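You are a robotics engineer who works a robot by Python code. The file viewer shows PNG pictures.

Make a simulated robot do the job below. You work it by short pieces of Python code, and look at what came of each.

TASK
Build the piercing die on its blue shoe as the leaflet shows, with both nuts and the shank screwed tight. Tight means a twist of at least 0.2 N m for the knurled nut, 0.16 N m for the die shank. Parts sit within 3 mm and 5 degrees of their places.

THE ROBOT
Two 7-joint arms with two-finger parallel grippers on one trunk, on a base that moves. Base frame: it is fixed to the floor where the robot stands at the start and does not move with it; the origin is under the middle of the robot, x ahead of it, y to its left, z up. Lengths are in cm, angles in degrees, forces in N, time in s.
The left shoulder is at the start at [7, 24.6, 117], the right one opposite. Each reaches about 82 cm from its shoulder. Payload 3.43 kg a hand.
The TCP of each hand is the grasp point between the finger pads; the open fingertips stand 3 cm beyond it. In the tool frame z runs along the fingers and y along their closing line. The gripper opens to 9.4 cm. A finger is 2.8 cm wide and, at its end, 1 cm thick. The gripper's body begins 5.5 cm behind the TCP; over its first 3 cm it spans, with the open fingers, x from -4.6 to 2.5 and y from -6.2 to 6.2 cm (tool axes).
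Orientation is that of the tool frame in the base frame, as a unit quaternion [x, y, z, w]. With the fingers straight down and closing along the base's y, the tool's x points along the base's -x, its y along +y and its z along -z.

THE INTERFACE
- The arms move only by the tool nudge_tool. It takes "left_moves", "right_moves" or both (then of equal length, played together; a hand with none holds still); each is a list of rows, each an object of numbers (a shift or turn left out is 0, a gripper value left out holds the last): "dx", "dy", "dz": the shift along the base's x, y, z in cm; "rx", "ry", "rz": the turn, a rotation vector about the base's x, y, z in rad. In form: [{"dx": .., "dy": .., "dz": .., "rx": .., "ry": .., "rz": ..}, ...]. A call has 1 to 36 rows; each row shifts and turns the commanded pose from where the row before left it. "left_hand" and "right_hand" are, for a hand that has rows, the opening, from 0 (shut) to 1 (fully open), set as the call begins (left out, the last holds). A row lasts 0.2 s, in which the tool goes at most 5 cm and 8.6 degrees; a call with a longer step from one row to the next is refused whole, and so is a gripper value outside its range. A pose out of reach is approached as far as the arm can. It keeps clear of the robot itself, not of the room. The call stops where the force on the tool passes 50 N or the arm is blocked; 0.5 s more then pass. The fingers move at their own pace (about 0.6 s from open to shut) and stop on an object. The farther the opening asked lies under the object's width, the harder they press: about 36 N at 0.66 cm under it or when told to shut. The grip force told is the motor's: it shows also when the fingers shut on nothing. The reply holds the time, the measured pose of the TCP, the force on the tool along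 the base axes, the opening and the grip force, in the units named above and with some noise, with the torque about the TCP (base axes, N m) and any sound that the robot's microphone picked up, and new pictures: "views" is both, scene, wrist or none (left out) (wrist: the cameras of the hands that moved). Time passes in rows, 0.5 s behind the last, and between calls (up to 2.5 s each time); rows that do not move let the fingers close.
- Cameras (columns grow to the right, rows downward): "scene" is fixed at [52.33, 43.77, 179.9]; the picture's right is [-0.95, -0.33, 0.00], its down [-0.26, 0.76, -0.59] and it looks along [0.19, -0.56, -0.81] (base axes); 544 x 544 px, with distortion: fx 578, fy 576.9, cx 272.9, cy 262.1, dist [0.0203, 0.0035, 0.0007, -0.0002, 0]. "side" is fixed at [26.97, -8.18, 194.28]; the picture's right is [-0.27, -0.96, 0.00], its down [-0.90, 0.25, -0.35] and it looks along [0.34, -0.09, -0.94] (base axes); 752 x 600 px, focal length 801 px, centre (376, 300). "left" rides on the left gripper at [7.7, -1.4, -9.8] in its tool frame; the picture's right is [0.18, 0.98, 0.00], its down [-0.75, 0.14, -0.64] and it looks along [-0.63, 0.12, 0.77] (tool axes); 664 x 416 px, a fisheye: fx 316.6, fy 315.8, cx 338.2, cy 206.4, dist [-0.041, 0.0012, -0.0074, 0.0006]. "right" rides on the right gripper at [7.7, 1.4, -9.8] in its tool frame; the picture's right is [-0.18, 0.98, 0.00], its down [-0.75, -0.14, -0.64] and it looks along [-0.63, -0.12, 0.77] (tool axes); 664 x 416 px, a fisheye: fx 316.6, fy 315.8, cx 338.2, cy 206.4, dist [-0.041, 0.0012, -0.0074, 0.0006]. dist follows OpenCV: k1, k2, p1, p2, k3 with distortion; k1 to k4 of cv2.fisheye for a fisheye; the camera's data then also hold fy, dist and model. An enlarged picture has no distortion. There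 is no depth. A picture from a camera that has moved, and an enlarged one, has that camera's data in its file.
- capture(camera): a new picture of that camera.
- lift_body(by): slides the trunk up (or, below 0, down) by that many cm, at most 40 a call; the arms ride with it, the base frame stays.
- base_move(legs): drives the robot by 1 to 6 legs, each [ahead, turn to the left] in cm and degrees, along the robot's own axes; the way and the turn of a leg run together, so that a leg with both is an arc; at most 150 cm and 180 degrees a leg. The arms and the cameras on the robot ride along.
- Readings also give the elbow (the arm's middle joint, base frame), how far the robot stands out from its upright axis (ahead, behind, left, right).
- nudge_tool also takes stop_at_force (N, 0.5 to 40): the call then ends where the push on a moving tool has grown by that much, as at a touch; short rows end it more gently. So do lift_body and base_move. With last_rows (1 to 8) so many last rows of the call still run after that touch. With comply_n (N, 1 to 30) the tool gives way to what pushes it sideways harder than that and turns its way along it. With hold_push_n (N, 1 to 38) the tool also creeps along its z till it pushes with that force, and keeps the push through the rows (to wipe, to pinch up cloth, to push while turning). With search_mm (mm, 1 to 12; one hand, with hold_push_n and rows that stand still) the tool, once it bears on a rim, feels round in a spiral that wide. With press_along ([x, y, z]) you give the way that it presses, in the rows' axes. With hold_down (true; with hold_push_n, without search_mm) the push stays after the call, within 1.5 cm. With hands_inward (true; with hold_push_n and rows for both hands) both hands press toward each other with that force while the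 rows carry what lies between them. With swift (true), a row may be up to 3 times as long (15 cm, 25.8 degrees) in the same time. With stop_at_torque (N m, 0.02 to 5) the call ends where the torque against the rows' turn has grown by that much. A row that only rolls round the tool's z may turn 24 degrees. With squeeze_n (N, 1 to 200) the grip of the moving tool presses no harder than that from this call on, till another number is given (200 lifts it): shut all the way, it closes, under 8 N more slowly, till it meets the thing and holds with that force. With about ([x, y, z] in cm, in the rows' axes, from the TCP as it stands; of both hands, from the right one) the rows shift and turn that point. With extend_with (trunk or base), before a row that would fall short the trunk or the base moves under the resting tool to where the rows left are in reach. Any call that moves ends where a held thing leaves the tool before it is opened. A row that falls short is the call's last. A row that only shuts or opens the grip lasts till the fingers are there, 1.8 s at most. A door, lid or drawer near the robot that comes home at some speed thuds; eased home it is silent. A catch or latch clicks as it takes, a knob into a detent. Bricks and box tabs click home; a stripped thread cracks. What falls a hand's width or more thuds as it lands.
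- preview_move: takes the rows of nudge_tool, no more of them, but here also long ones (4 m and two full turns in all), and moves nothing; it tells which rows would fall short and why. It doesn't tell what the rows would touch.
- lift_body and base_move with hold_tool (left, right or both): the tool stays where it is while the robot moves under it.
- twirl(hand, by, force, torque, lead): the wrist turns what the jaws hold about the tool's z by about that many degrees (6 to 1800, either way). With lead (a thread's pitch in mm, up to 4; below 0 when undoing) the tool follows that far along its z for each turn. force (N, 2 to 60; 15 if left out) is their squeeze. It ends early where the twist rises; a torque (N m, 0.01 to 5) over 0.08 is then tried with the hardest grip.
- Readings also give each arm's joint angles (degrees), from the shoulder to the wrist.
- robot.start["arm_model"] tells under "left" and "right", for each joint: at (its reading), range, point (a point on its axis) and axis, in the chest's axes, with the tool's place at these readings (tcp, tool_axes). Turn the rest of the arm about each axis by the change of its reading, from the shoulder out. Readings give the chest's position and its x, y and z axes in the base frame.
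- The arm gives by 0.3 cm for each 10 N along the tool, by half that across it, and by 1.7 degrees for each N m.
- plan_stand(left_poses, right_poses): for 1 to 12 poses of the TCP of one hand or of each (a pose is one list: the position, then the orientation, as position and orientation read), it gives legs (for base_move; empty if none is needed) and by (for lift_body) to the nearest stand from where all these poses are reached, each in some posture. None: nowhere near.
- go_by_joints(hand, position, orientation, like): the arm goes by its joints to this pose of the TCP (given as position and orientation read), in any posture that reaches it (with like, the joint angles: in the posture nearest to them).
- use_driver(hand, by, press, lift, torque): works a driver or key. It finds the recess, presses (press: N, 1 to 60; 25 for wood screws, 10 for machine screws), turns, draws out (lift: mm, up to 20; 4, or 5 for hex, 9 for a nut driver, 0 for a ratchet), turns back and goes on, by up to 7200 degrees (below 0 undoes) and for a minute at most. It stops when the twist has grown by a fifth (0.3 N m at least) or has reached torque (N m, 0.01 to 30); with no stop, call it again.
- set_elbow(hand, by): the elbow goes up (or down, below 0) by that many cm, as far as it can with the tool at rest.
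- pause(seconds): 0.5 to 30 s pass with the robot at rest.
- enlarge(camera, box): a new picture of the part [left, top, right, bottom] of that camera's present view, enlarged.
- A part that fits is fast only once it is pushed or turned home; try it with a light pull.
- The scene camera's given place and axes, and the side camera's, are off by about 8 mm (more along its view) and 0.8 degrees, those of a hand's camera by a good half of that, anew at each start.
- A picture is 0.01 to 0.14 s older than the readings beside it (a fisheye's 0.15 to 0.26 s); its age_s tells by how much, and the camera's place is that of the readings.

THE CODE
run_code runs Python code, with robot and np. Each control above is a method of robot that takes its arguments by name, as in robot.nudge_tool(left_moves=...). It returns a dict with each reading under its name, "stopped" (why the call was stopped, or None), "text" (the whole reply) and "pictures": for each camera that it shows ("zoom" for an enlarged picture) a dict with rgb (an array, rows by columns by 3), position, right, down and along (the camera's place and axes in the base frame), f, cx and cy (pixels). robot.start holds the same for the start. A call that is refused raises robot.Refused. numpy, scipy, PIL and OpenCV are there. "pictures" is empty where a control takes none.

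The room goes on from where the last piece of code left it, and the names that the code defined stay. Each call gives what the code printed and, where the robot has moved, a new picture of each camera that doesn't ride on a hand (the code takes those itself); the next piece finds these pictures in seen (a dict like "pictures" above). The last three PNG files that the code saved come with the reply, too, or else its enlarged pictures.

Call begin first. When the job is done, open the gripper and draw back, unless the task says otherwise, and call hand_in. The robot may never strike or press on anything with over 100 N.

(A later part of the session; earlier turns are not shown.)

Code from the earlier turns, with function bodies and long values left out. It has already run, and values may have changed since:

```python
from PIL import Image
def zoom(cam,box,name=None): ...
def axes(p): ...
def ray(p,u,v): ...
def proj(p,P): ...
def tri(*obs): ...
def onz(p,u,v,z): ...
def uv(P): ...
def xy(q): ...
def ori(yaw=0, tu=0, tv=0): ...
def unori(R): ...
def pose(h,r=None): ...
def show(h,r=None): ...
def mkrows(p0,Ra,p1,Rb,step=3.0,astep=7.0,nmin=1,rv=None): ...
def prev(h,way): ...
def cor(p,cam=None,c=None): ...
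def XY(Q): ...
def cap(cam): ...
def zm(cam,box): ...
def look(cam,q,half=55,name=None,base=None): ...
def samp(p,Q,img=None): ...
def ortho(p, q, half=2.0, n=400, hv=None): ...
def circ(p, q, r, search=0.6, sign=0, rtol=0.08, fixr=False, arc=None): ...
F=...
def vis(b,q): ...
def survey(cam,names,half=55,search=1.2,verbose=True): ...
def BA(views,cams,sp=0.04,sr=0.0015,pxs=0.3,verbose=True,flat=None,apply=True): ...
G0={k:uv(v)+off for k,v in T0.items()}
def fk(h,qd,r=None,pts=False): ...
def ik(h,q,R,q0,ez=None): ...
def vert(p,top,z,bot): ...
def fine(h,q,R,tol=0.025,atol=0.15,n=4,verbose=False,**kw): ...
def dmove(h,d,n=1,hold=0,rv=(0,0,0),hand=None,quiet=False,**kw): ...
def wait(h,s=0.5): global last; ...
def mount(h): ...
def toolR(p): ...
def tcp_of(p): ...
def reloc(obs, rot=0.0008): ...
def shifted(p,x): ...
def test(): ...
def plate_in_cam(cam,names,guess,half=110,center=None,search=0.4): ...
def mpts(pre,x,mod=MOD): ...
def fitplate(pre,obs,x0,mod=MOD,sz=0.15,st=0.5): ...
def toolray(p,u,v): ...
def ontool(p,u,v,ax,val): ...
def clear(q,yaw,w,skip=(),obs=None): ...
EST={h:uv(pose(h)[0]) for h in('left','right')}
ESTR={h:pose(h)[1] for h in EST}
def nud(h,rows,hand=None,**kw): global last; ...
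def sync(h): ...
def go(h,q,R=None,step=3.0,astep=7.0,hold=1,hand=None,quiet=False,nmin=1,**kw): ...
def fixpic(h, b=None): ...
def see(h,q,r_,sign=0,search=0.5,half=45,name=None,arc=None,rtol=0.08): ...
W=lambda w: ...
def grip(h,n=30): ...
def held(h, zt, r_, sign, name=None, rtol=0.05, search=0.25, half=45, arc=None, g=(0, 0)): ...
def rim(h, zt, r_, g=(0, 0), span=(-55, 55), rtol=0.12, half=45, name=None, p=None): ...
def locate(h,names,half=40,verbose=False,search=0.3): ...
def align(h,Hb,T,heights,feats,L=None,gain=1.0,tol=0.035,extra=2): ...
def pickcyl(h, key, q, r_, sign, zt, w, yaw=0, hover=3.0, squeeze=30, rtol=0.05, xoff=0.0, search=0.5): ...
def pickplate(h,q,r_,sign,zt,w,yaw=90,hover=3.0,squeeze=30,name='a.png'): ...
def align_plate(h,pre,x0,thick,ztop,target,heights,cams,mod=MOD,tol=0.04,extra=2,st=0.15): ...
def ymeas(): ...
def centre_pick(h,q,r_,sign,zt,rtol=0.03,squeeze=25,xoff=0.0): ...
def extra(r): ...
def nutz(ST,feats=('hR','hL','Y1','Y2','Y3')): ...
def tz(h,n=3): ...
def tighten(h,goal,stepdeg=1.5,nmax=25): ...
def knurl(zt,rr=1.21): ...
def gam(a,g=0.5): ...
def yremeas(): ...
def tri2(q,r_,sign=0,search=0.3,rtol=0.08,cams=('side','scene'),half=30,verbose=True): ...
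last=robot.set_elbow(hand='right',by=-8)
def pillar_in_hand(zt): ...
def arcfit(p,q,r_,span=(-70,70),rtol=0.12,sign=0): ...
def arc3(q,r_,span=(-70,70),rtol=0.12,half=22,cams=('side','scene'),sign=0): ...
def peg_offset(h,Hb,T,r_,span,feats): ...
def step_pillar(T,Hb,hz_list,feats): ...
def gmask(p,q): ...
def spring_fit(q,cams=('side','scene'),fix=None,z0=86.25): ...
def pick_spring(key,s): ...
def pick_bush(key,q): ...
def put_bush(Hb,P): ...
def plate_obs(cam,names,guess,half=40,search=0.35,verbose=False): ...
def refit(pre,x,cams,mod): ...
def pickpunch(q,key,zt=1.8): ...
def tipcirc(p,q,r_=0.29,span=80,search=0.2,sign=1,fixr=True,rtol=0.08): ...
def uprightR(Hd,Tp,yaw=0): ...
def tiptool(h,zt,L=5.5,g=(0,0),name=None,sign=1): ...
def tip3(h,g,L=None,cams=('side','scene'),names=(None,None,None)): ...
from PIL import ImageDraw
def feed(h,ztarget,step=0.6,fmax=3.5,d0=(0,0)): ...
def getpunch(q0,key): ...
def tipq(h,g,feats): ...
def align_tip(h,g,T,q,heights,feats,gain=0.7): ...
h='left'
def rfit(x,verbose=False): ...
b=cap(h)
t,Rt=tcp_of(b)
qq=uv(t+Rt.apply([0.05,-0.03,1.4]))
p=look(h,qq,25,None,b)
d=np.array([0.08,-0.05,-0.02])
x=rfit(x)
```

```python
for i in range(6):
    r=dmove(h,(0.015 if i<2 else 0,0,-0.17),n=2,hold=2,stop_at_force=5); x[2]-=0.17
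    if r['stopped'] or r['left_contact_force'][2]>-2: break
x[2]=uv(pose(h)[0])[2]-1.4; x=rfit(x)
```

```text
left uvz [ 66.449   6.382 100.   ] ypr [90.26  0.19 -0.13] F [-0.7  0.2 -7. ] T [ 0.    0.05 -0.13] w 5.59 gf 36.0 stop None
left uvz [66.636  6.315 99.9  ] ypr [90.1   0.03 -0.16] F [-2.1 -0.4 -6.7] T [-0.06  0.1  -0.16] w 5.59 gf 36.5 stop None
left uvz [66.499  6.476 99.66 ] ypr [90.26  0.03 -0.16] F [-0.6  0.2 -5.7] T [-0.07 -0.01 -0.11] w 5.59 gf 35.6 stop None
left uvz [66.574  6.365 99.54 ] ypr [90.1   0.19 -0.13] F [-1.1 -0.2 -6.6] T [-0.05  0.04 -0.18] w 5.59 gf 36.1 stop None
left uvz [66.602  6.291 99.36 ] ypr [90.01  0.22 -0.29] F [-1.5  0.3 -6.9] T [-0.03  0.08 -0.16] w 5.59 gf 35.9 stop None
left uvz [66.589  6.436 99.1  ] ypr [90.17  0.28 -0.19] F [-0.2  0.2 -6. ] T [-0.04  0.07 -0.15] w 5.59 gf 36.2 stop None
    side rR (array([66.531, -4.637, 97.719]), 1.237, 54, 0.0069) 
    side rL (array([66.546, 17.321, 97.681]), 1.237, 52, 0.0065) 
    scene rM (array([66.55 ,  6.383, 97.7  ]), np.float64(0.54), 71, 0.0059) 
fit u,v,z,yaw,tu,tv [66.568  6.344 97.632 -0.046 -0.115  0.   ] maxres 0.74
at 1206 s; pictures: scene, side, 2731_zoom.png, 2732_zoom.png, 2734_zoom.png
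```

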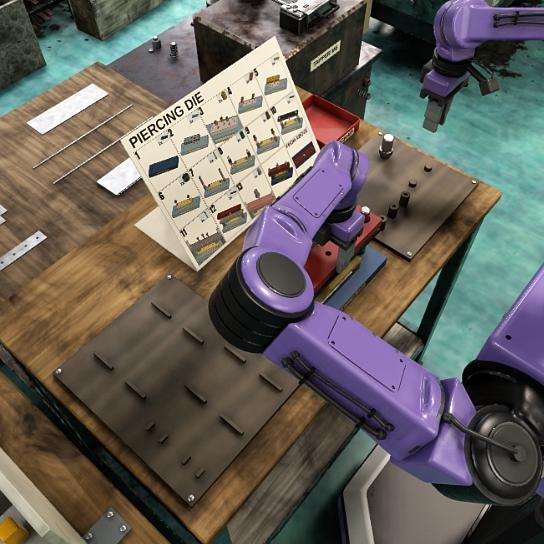

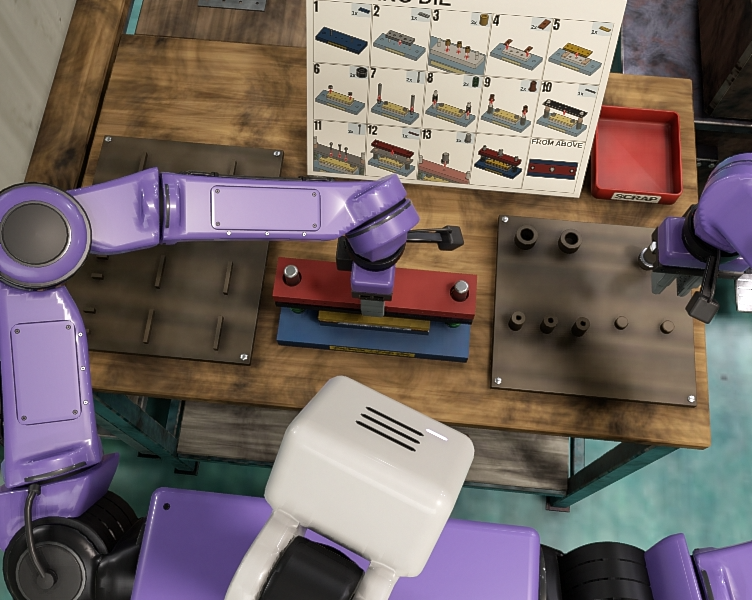

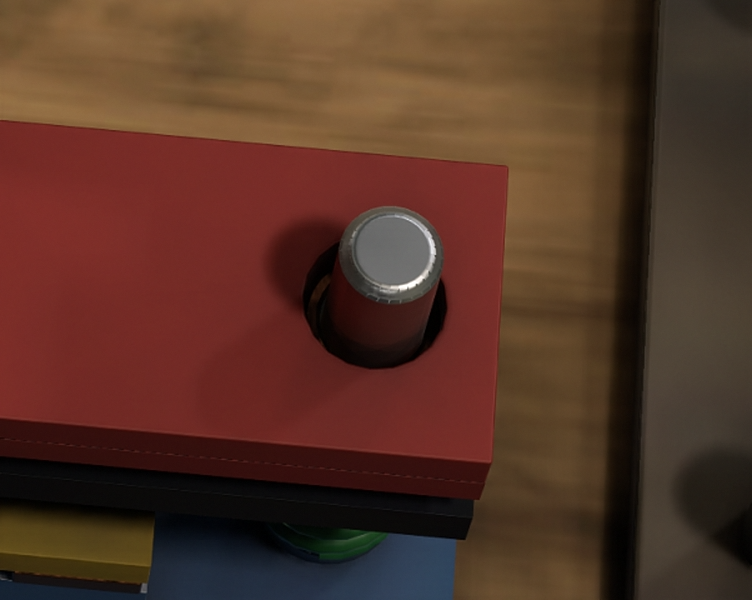

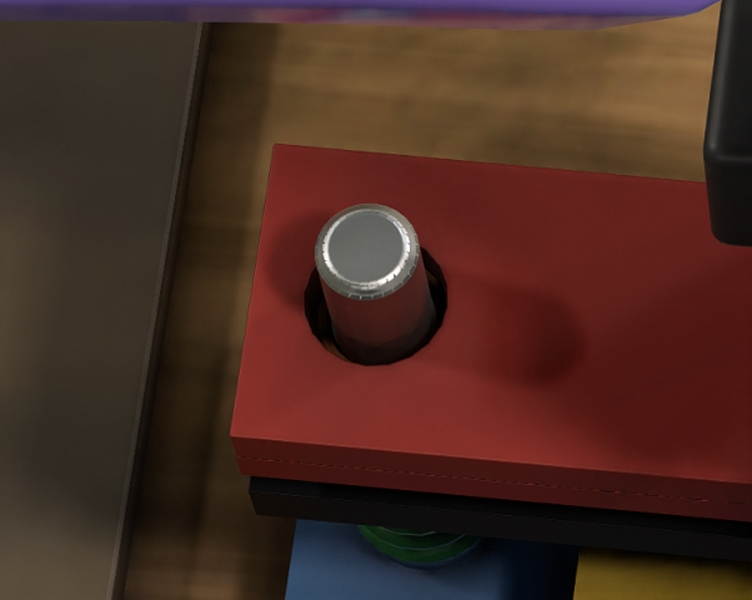

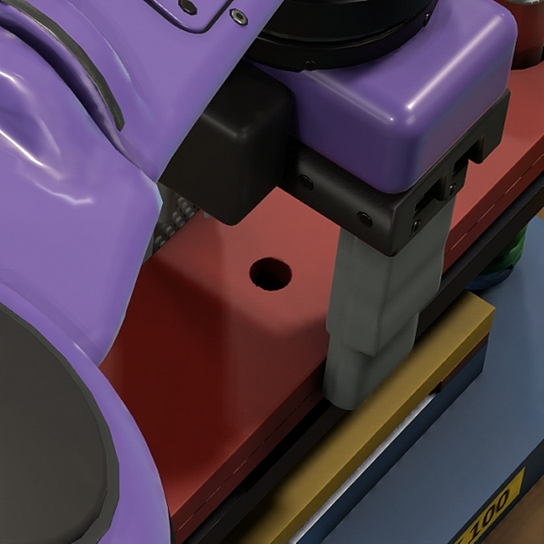

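```python
for i in range(9):
    r=dmove(h,(0,0,-0.17),n=2,hold=2,stop_at_force=6); x[2]-=0.17
    if r['stopped'] or r['left_contact_force'][2]>0: break
x[2]=uv(pose(h)[0])[2]-1.4; x=rfit(x); Hr=held(h,1.4,0.545,1)
look('side',(66.55,6.3,95),115,'a.png');
```

```text
left uvz [66.457  6.417 98.9  ] ypr [90.01  0.28 -0.19] F [-1.3 -0.4 -6.6] T [-0.01  0.06 -0.14] w 5.59 gf 36.4 stop None
left uvz [66.573  6.451 98.88 ] ypr [90.01  0.28 -0.19] F [-1.3 -0.6 -6.1] T [-0.06  0.04 -0.18] w 5.59 gf 36.5 stop None
left uvz [66.591  6.458 98.63 ] ypr [90.01  0.28 -0.19] F [-1.9  0.9 -6.4] T [-0.02  0.06 -0.14] w 5.59 gf 36.6 stop None
left uvz [66.537  6.405 98.33 ] ypr [90.17  0.12 -0.22] F [-0.1 -1.  -5.6] T [-0.09 -0.   -0.09] w 5.59 gf 36.3 stop None
left uvz [66.568  6.352 98.17 ] ypr [90.01  0.28 -0.19] F [-1.   0.3 -6.5] T [-0.03  0.07 -0.14] w 5.59 gf 35.6 stop None
left uvz [66.609  6.358 98.09 ] ypr [90.1  -0.06 -0.09] F [-0.6  0.8 -4.8] T [-0.18  0.09 -0.14] w 5.59 gf 36.2 stop None
left uvz [66.599  6.354 98.08 ] ypr [90.1  -0.06 -0.09] F [-1.2  1.1  0.1] T [-0.21  0.13 -0.12] w 5.59 gf 36.0 stop None
    side rR (array([66.567, -4.675, 96.702]), 1.237, 44, 0.0072) 
    side rL (array([66.566, 17.311, 96.658]), 1.237, 45, 0.0065) 
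    scene rM (array([66.592,  6.34 , 96.68 ]), np.float64(0.541), 72, 0.0046) 
fit u,v,z,yaw,tu,tv [66.583  6.32  96.652  0.013 -0.089  0.   ] maxres 1.68
   held [ 0.055 -0.028  1.4  ] r 0.543 n 72 res 0.0057
at 1213 s; pictures: scene, side, a.png
```

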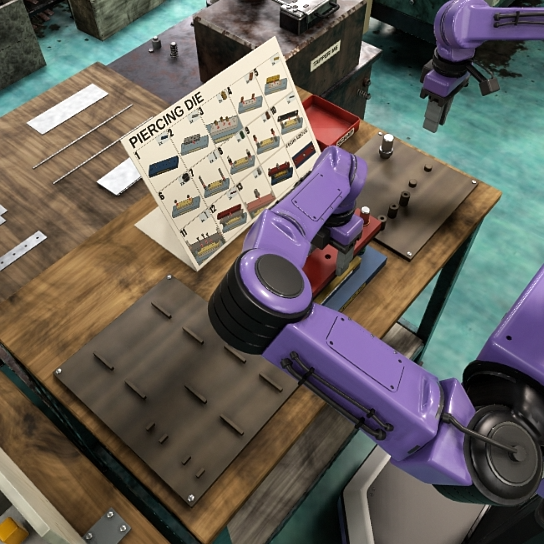

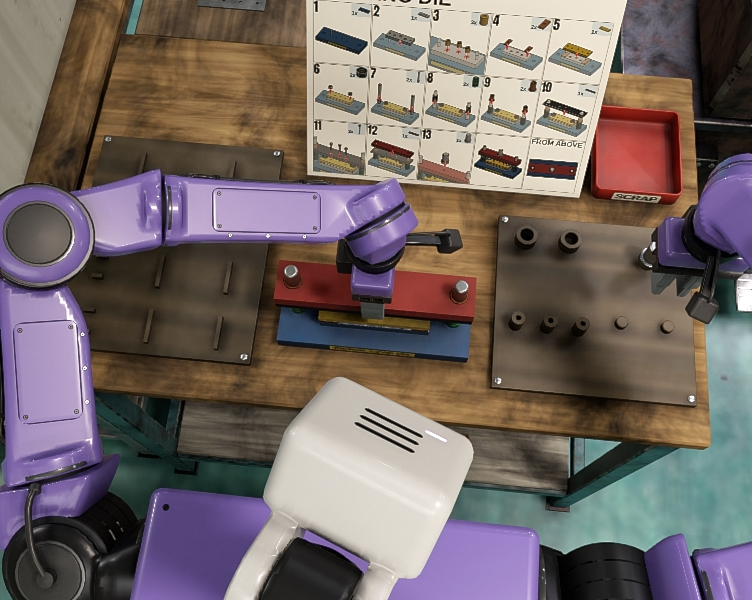

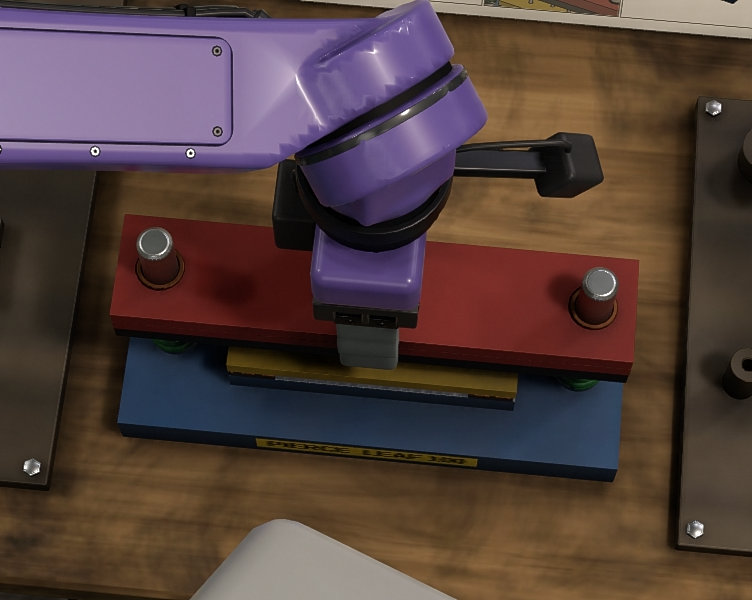

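```python
nud(h,[{}]*4,hand=W(7.0)); show(h); sync(h)
go(h,(66.58,6.33,101),ori(90),step=1.0,stop_at_force=6)
go(h,(66.55,6.3,108),step=2.5,quiet=True); go(h,(62,40,112),step=3.5,quiet=True)
RM=tri2((66.58,6.32,96.65),0.543,1); 
go('right',(64,-22,108),ori(0),quiet=True)
look('side',(78.6,-32.6,89.5),35,'a.png'); look('scene',(78.6,-32.6,89.5),22,'b.png'); look('scene',(66.55,6.3,94),70,'c.png');
print(G0['shanktop'])
```

```text
left uvz [66.592  6.373 98.11 ] ypr [90.01 -0.19  0.13] F [-0.3 -0.   0.5] T [-0.03 -0.03  0.  ] w 7.01 gf 0.1 stop None
left uvz [ 66.481   6.383 100.69 ] ypr [90.01  0.31 -0.35] F [-0.7 -0.6  0.6] T [ 0.   -0.06 -0.01] w 7.01 gf 0.0 stop None
   tri [66.62   6.318 96.644] [0.003, 0.003] [(np.float64(0.543), 72, 0.0036), (np.float64(0.542), 72, 0.0048)]
[ 78.595 -32.612  91.79 ]
at 1222 s; pictures: scene, side, a.png, b.png, c.png
```

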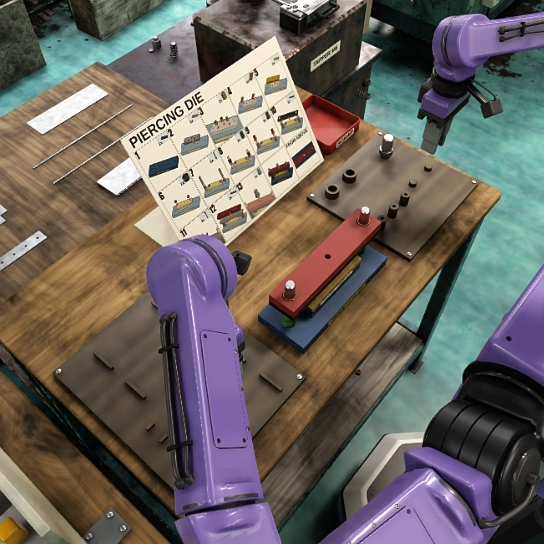

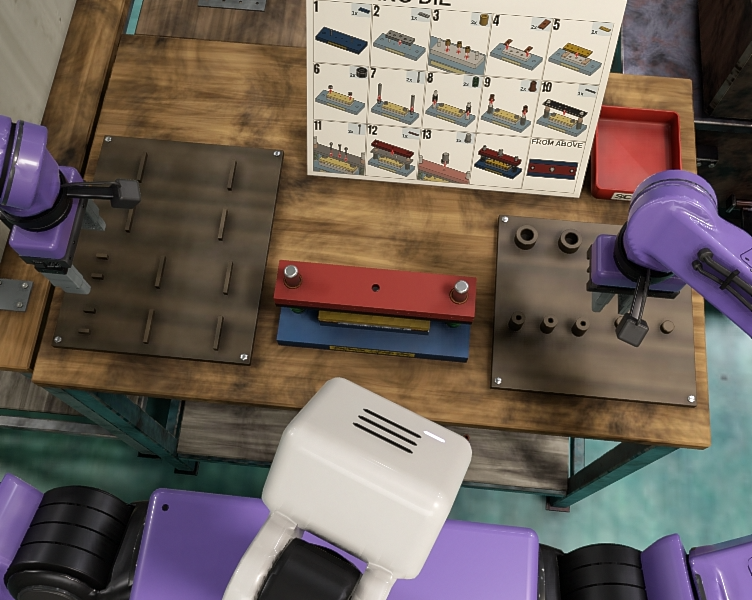

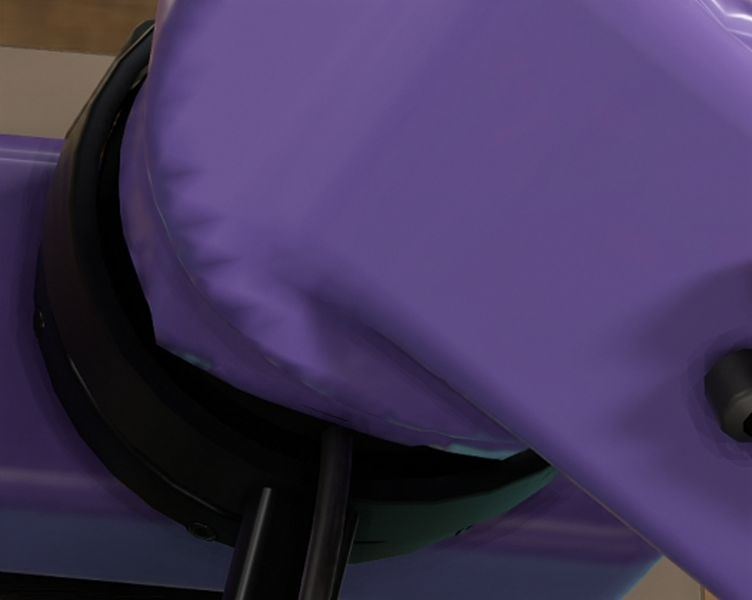

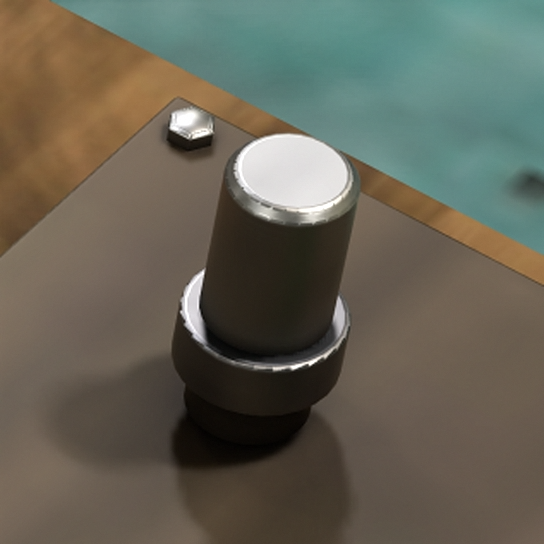

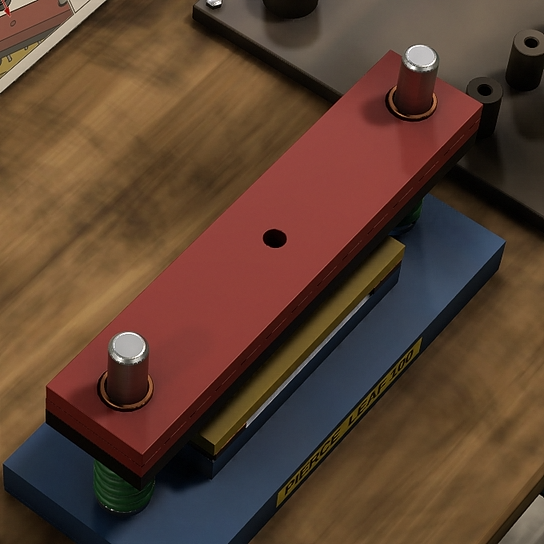

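```python
h='right'; F['RM']=[RM,0.543,1]
q=G0['shanktop'].copy()
r=go(h,q+[0,0,8],ori(0),hand=W(4.0),hold=2,stop_at_force=8); print(last['right_joint angles'],uv(last['right_elbow']))
b,x0=fixpic(h); pw=shifted(look(h,q+[0,0,-2],50,'a.png',b),x0); ps=look('scene',q+[0,0,-2],22,'b.png')
def two(q,r_,sign,span=None,rtol=0.1,search=0.3):
    q=np.array(q,float)
    for it in range(3):
        cs=[]
        for p in (pw,ps):
            d=uv(p['position'])-q; a=np.degrees(np.arctan2(d[1],d[0]))
            cs.append(circ(p,q,r_,search,sign,rtol=rtol,arc=(a-span,a+span) if span else None))
        if any(c is None for c in cs): print('fail'); return
        X,e=tri(*[(p,*c['px']) for p,c in zip((pw,ps),cs)]); q=uv(X); search=0.06
    print(q,e,[(round(c['r'],3),c['n'],round(c['res'],4)) for c in cs]); return q
ST=two(q,0.98,-1)
for p,n in ((pw,'a.png'),(ps,'b.png')):
    im=Image.fromarray(gam(p['rgb'],0.6)); d=ImageDraw.Draw(im)
    for rr,dz,col in ((1.2,-0.2,'red'),(1.2,-3.3,'yellow'),(1.6,-3.4,'lime'),(1.6,-4.4,'cyan'),(1.2,-5.5,'magenta')):
        for a in np.linspace(0,6.28,36):
            u_,v_=proj(p,xy(ST+[rr*np.cos(a),rr*np.sin(a),dz])); d.ellipse([u_-1,v_-1,u_+1,v_+1],fill=col)
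    im.save(n)
```

```text
right uvz [ 78.437 -32.709 100.06 ] ypr [-0.12  0.04 -0.23] F [-0.2 -0.3 -0.2] T [ 0.02  0.02 -0.03] w 3.98 gf 0.1 stop None
[123.7, 51.2, 43.0, 81.0, -39.7, -89.5, 44.1] [ 46.714 -39.994 126.2  ]
[ 78.678 -32.688  91.804] [0.01, 0.01] [(np.float64(1.034), 64, 0.0076), (np.float64(1.039), 65, 0.0089)]
at 1230 s; pictures: scene, side, a.png, b.png
```

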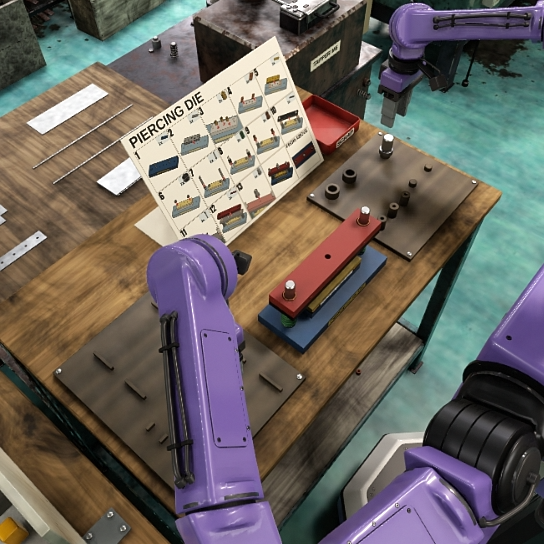

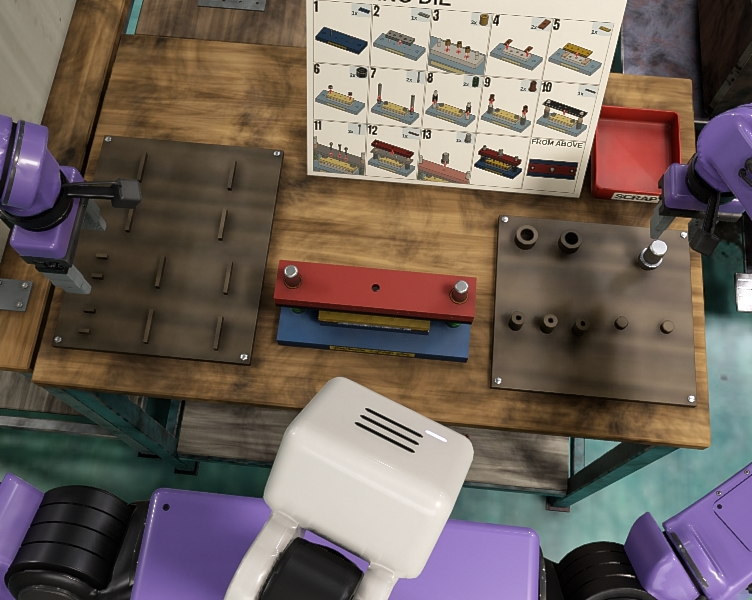

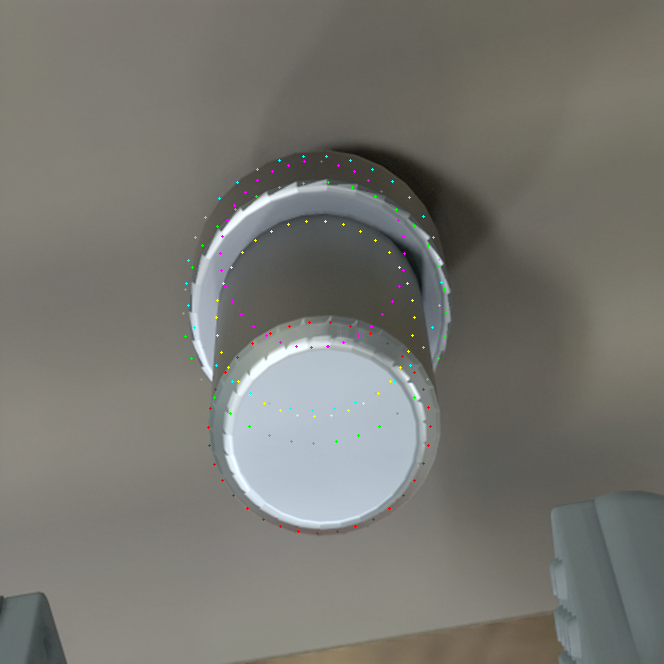

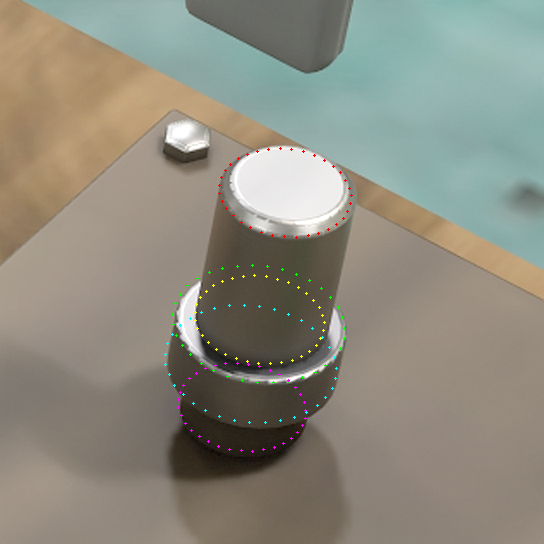

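```python
zt=0.5
r=go(h,ST+[0,0,zt+3.0],ori(0),hold=2,stop_at_force=6); assert not r['stopped']
for dz in (1.0,0.3,0.0):
    c=see(h,ST,1.03,-1,0.3,rtol=0.05,half=55); d=c['rel']+[0,0,zt+dz]
    r=dmove(h,d*[0.8,0.8,1],n=int(np.ceil(np.linalg.norm(d)/0.5)),hold=2,stop_at_force=4,quiet=True); assert not r['stopped']
c=see(h,ST,1.03,-1,0.3,rtol=0.05,half=55,name='a.png'); print(c['tool'])
```

```text
right uvz [ 78.713 -32.73   95.56 ] ypr [-0.12 -0.07 -0.25] F [ 0.4 -0.   0. ] T [0.   0.02 0.01] w 3.98 gf 0.0 stop None
   seen [ 78.649 -32.666  91.804] r 1.032 n 55 res 0.0083 rel [-0.021  0.005 -3.687] tool [ 0.023 -0.001  3.687]
   seen [ 78.688 -32.589  91.804] r 1.033 n 54 res 0.007 rel [-0.034  0.007 -1.256] tool [0.035 0.009 1.256]
   seen [ 78.651 -32.719  91.804] r 1.038 n 53 res 0.0075 rel [ 0.063 -0.077 -0.818] tool [-0.062 -0.077  0.818]
   seen [ 78.634 -32.791  91.804] r 1.051 n 51 res 0.0091 rel [-0.054 -0.028 -0.499] tool [ 0.055 -0.028  0.499]
[ 0.055 -0.028  0.499]
at 1236 s; pictures: scene, side, a.png
```

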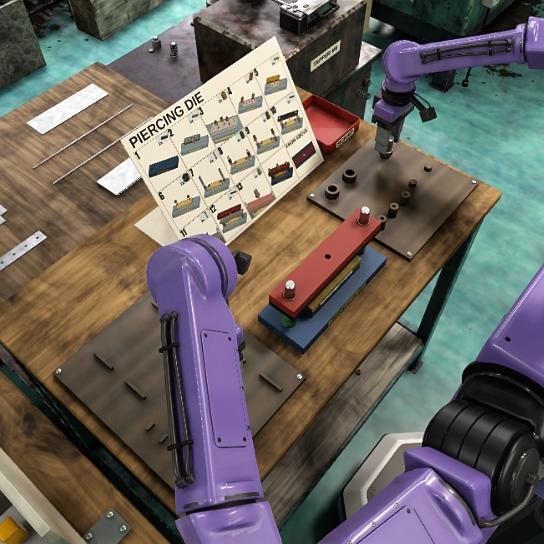

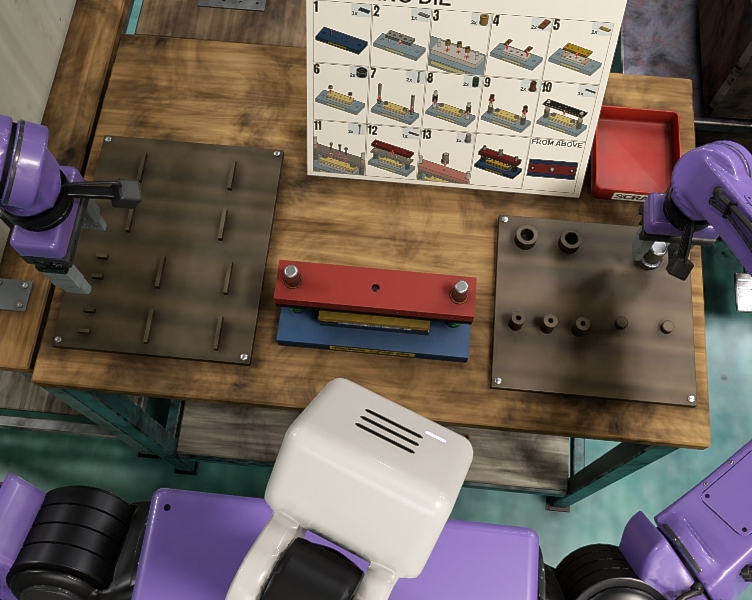

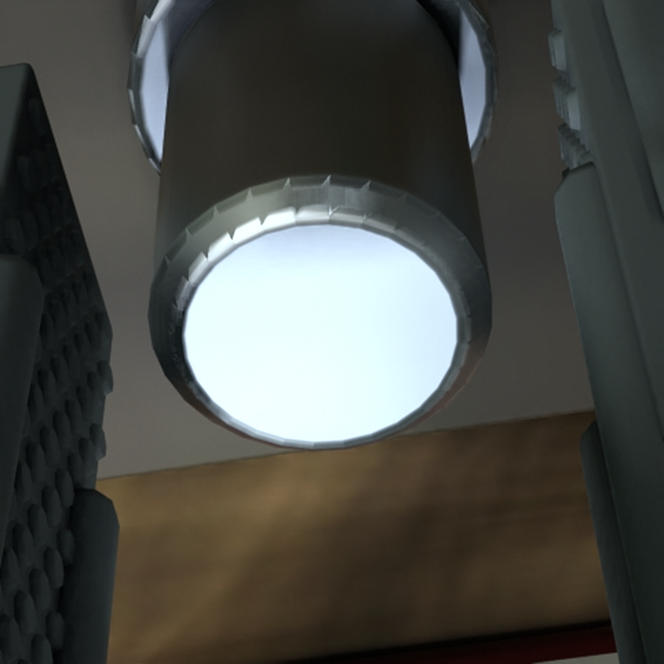

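```python
c=see(h,ST,0.98,-1,0.2,rtol=0.06,half=55)
grip(h,200); Hs=held(h,0.5,0.98,-1,half=55,rtol=0.06)
dmove(h,(0,0,0.8),n=3,hold=1,stop_at_force=8); dmove(h,(0,0,1.2),n=3,hold=1,stop_at_force=8); dmove(h,(0,0,3),n=3,hold=2)
Hs=held(h,0.5,0.98,-1,half=55,rtol=0.06)
q=uv(pose(h)[0])+[0,0,-5]
for cam,hf,n in ((h,55,'a.png'),('scene',22,'b.png'),('side',30,'c.png')):
    p=look(cam,q+[0,0,-1],hf); Image.fromarray(gam(p['rgb'],0.6)).save(n)
```

```text
seen [ 78.699 -32.778  91.804] r 0.993 n 70 res 0.0043 rel [ 0.011 -0.015 -0.499] tool [-0.01  -0.015  0.499]
right uvz [ 78.657 -32.806  92.29 ] ypr [-0.12 -0.29  0.3 ] F [-0.5  0.4  0. ] T [ 0.01 -0.06  0.02] w 2.42 gf 35.8 stop None
   held [-0.037 -0.042  0.5  ] r 0.988 n 54 res 0.0022
right uvz [ 78.758 -32.735  93.18 ] ypr [-0.12 -0.29  0.3 ] F [ 0.3  0.6 -2.5] T [ 0.02 -0.03 -0.01] w 2.42 gf 35.9 stop None
right uvz [ 78.761 -32.744  94.31 ] ypr [-0.   -0.27  0.18] F [ 0.5 -0.8 -1.4] T [-0.01 -0.   -0.01] w 2.42 gf 35.5 stop None
right uvz [ 78.586 -32.844  97.18 ] ypr [-0.12 -0.15  0.2 ] F [ 0.2  0.5 -1.6] T [ 0.01  0.01 -0.01] w 2.42 gf 36.3 stop None
   held [-0.036 -0.041  0.5  ] r 0.988 n 54 res 0.0035
at 1241 s; pictures: scene, side, a.png, b.png, c.png
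```

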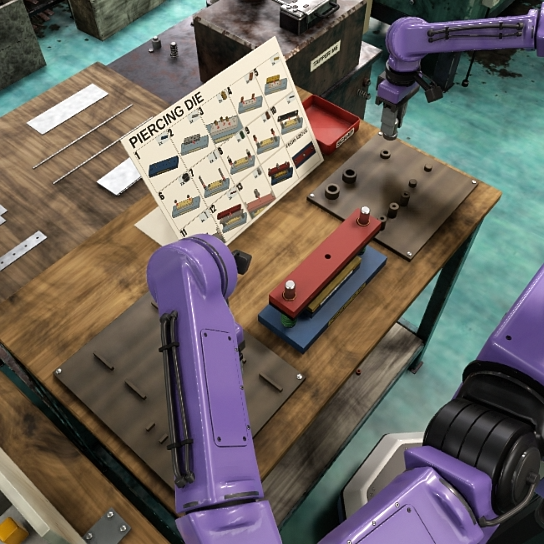

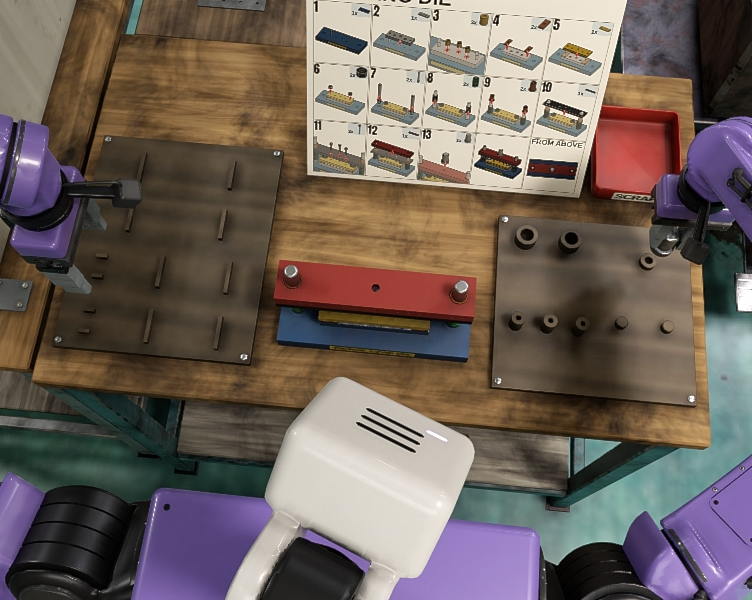

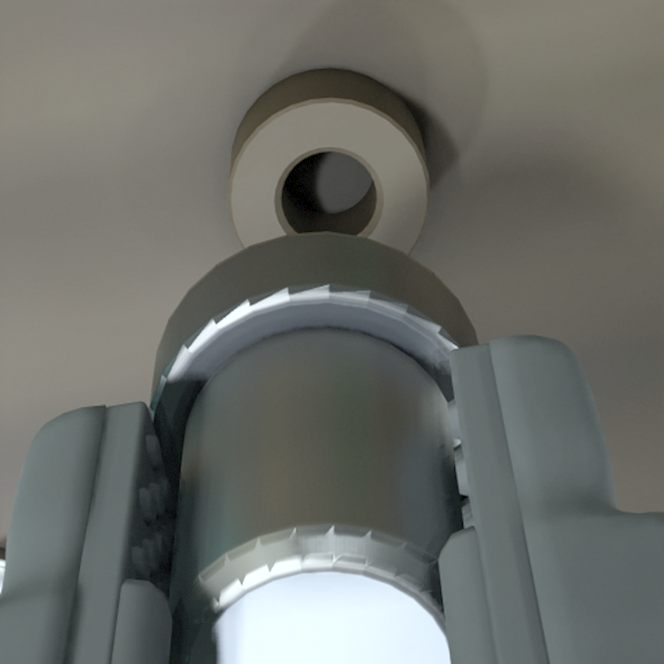

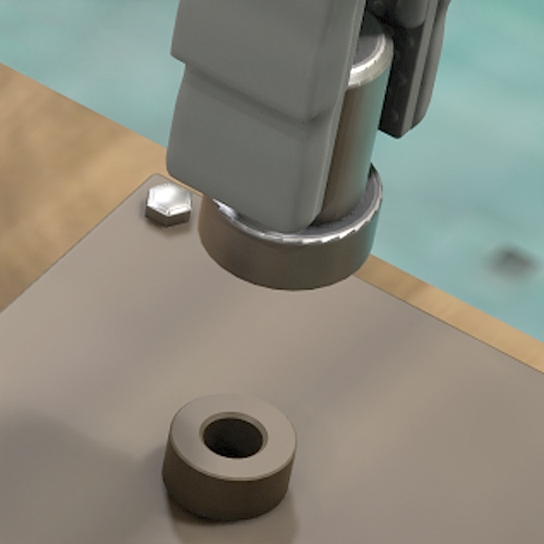

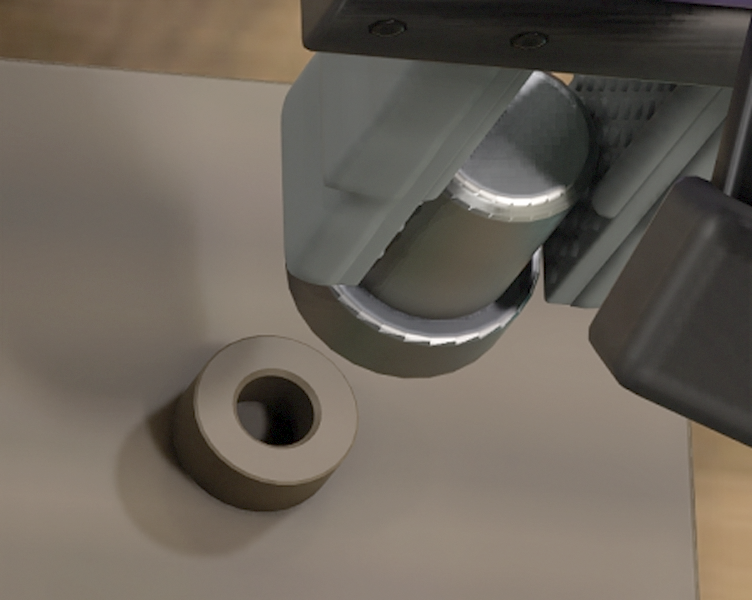

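```python
HO=tri2((78.68,-32.7,87.4),0.58,1,half=25)
go(h,(76,-30,108),quiet=True); go(h,(66,-14,112),quiet=True)
rows=mkrows(xy(EST[h]),ESTR[h],xy(EST[h]),ori(0,40,0),3,7,1)
pv=robot.preview_move(right_moves=rows); print(pv['text'][:400])
go(h,EST[h],ori(0,40,0),hold=2)
t,Rt=pose(h); q=uv(t+Rt.apply([0,0,5.2]))
ps=look('scene',q,22); pd=look('side',q,30)
for p,n in ((ps,'a.png'),(pd,'b.png')):
    im=Image.fromarray(gam(p['rgb'],0.6)); d=ImageDraw.Draw(im)
    for rr,dz,col in ((1.6,3.9,'lime'),(1.6,5.05,'cyan'),(0.5,5.05,'yellow'),(0.5,6.05,'red')):
        for a in np.linspace(0,6.28,25):
            u_,v_=proj(p,t+Rt.apply([-0.036+rr*np.cos(a),-0.04+rr*np.sin(a),dz])); d.ellipse([u_-1,v_-1,u_+1,v_+1],fill=col)
    im.save(n)
```

```text
tri [ 78.629 -32.671  87.187] [0.005, 0.005] [(np.float64(0.56), 72, 0.0026), (np.float64(0.55), 72, 0.0055)]
  >> stopped in row 5 (right hand): the held thing left the tool; the commanded pose is now the measured one
every row is in reach
right uvz [ 66.107 -14.002 112.07 ] ypr [ 0.01 39.59  0.04] F [0.6 0.4 0.2] T [-0.    0.01  0.01] w 0.0 gf 28.2 stop None
at 1246 s; pictures: scene, side, a.png, b.png
```

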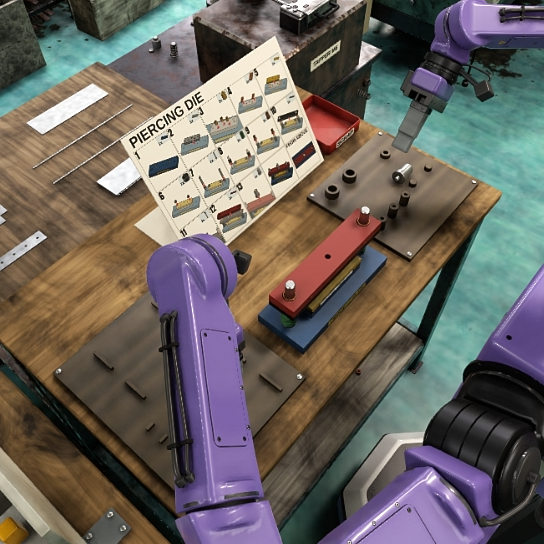

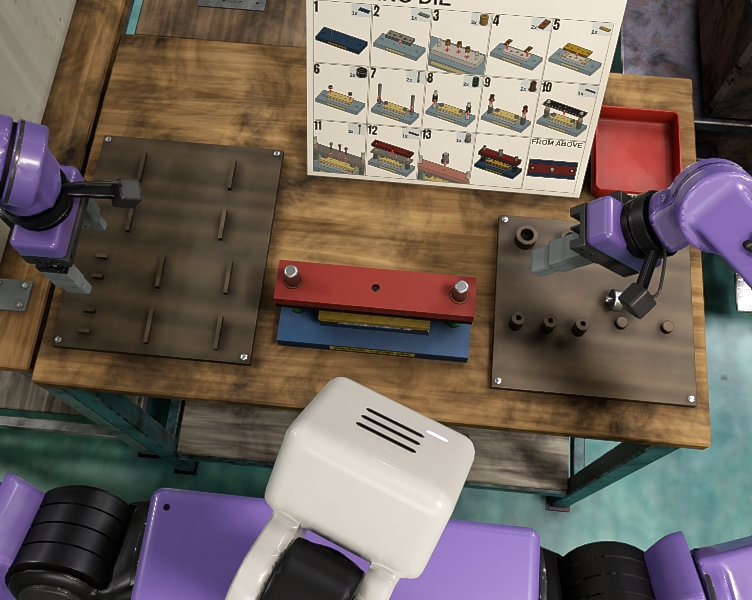

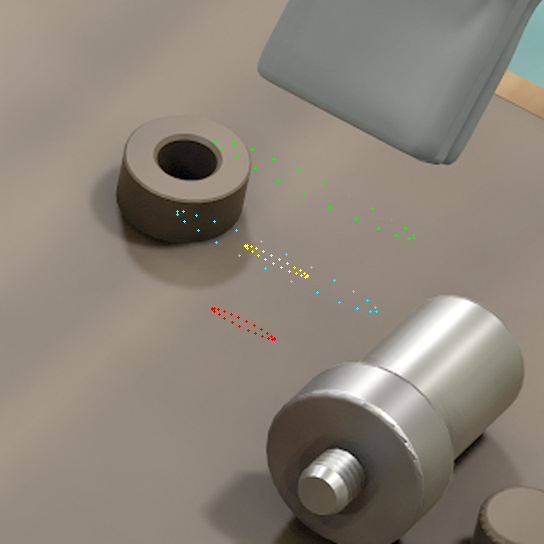

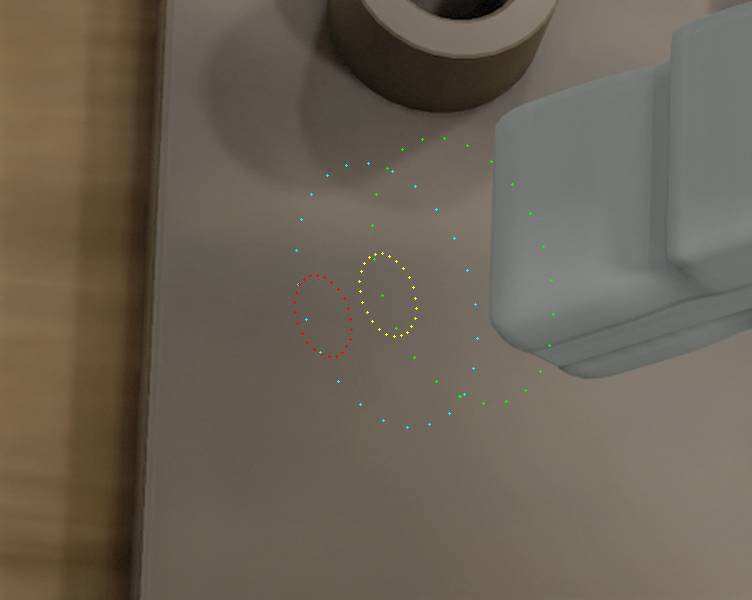

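```python
go(h,(66,-14,112),ori(0),hand=W(4.0),quiet=True); go(h,(70,-10,112),ori(0),quiet=True,hold=3)
wait(h,1.0)
look('side',(72,-27,87.5),45,'a.png'); look('scene',(72,-27,87.5),28,'b.png');
print(last['text'])
```

```text
right uvz [ 70.101  -9.975 111.98 ] ypr [ 0.11 -0.45 -0.08] F [-0.  -0.4 -0.2] T [ 0.   -0.03 -0.02] w 4.02 gf 0.1 stop None
time: 1250.2
left_position: [72.4, 14.69, 111.88]
left_orientation: [-0.566, 0.825, -0.001, 0.003]
left_contact_force: [-0.3, -0.8, 0.2]
left_mean force: [-0.12, -0.01, 0.03]
left_wrist_torque: [0.01, -0.01, 0.0]
left_width: 7.01
left_finger_force: 0.1
left_joint angles: [152.9, 78.1, 47.1, 119.9, 64.3, 126.0, -95.1]
left_elbow: [53.73, 41.48, 123.53]
right_position: [61.75, -34.65, 111.98]
right_orientation: [0.183, 0.983, -0.004, 0.0]
right_contact_force: [-0.2, -0.4, -0.2]
right_mean force: [0.17, -0.06, -0.02]
right_wrist_torque: [-0.01, -0.03, -0.02]
right_width: 4.02
right_finger_force: 0.1
right_joint angles: [141.4, 34.2, 50.1, 101.9, -22.7, -94.5, 76.7]
right_elbow: [31.03, -47.58, 135.84]
trunk travel left (down, up): [-75.1, 8.9]
robot x, y, heading: [22.95, -2.38, -21.6]
stands out: [53.3, 27.2, 59.7, 46.9]
chest position: [22.8, -2.51, 117.24]
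chest axes: [[0.93, -0.3676, -0.0001], [0.3676, 0.93, 0.0], [0.0001, 0.0, 1.0]]
at 1250 s; pictures: scene, side, a.png, b.png
```

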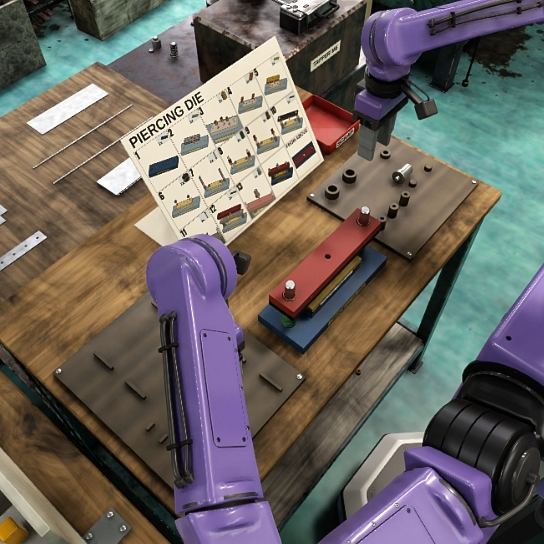

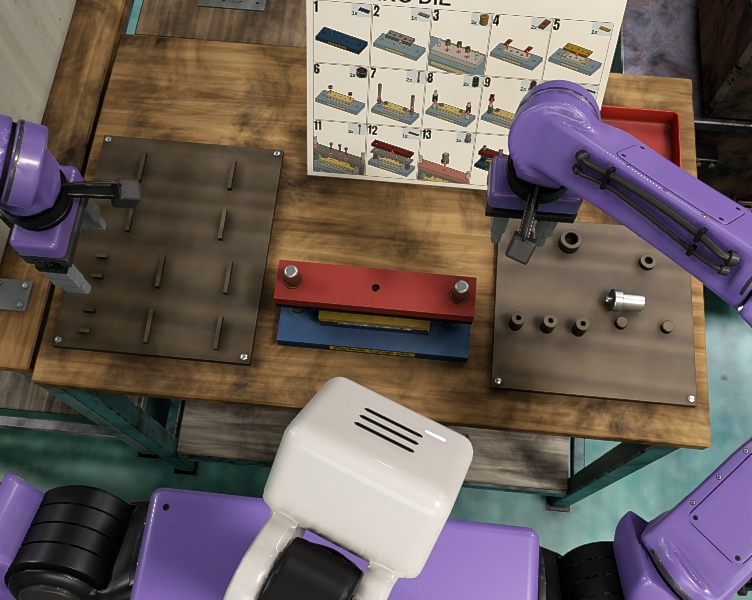

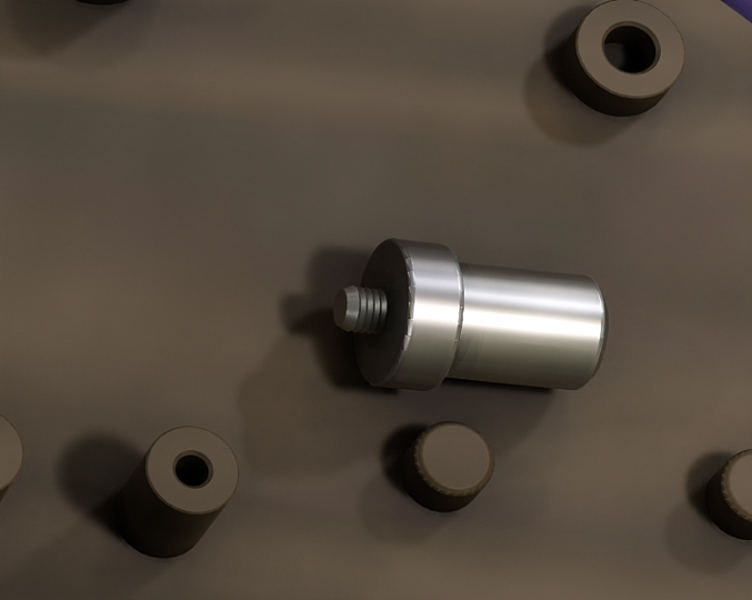

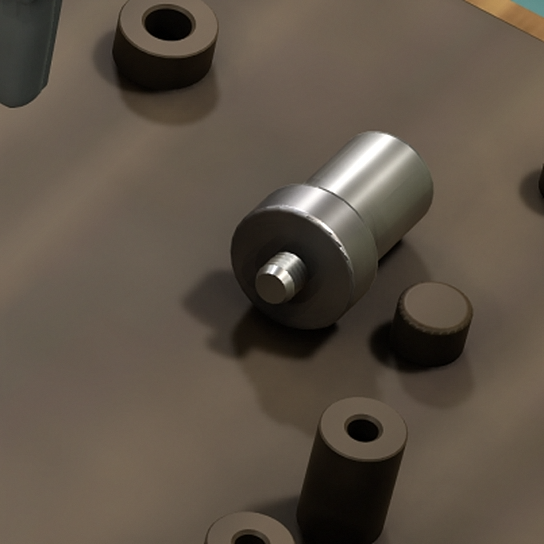

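```python
pd=look('side',(72,-27,87.5),45); ps=look('scene',(72,-27,87.5),28)
X,e=tri((pd,340,308),(ps,270,289)); print(uv(X),e)
SH=[(0.0,0.99),(0.25,1.25),(3.38,1.25),(3.45,1.6),(4.55,1.6),(4.6,0.5),(5.35,0.5),(5.5,0.38)]
def shank_pts(top,a,s,r_,n=40):
    a=np.array(a)/np.linalg.norm(a); e1=np.cross(a,[0.3,0.2,1.0]); e1/=np.linalg.norm(e1); e2=np.cross(a,e1)
    t=np.linspace(0,2*np.pi,n,endpoint=False)
    return top+s*a+r_*(np.cos(t)[:,None]*e1+np.sin(t)[:,None]*e2)
def overlay(p,top,a,name,g=0.7):
    im=Image.fromarray(gam(p['rgb'],g)); d=ImageDraw.Draw(im)
    for (s,r_),col in zip(SH,['red','orange','yellow','lime','cyan','blue','magenta','red']):
        for P in shank_pts(top,a,s,r_):
            u_,v_=proj(p,xy(P)); d.ellipse([u_-1,v_-1,u_+1,v_+1],fill=col)
    im.save(name)
tip=uv(X); a=np.array([0.0,1,0.11]); a/=np.linalg.norm(a); top=tip-5.5*a; print(top)
overlay(pd,top,a,'a.png'); overlay(ps,top,a,'b.png')
```

```text
[ 71.547 -26.108  87.953] [0.004, 0.004]
[ 71.547 -31.575  87.351]
at 1250 s; pictures: a.png, b.png
```

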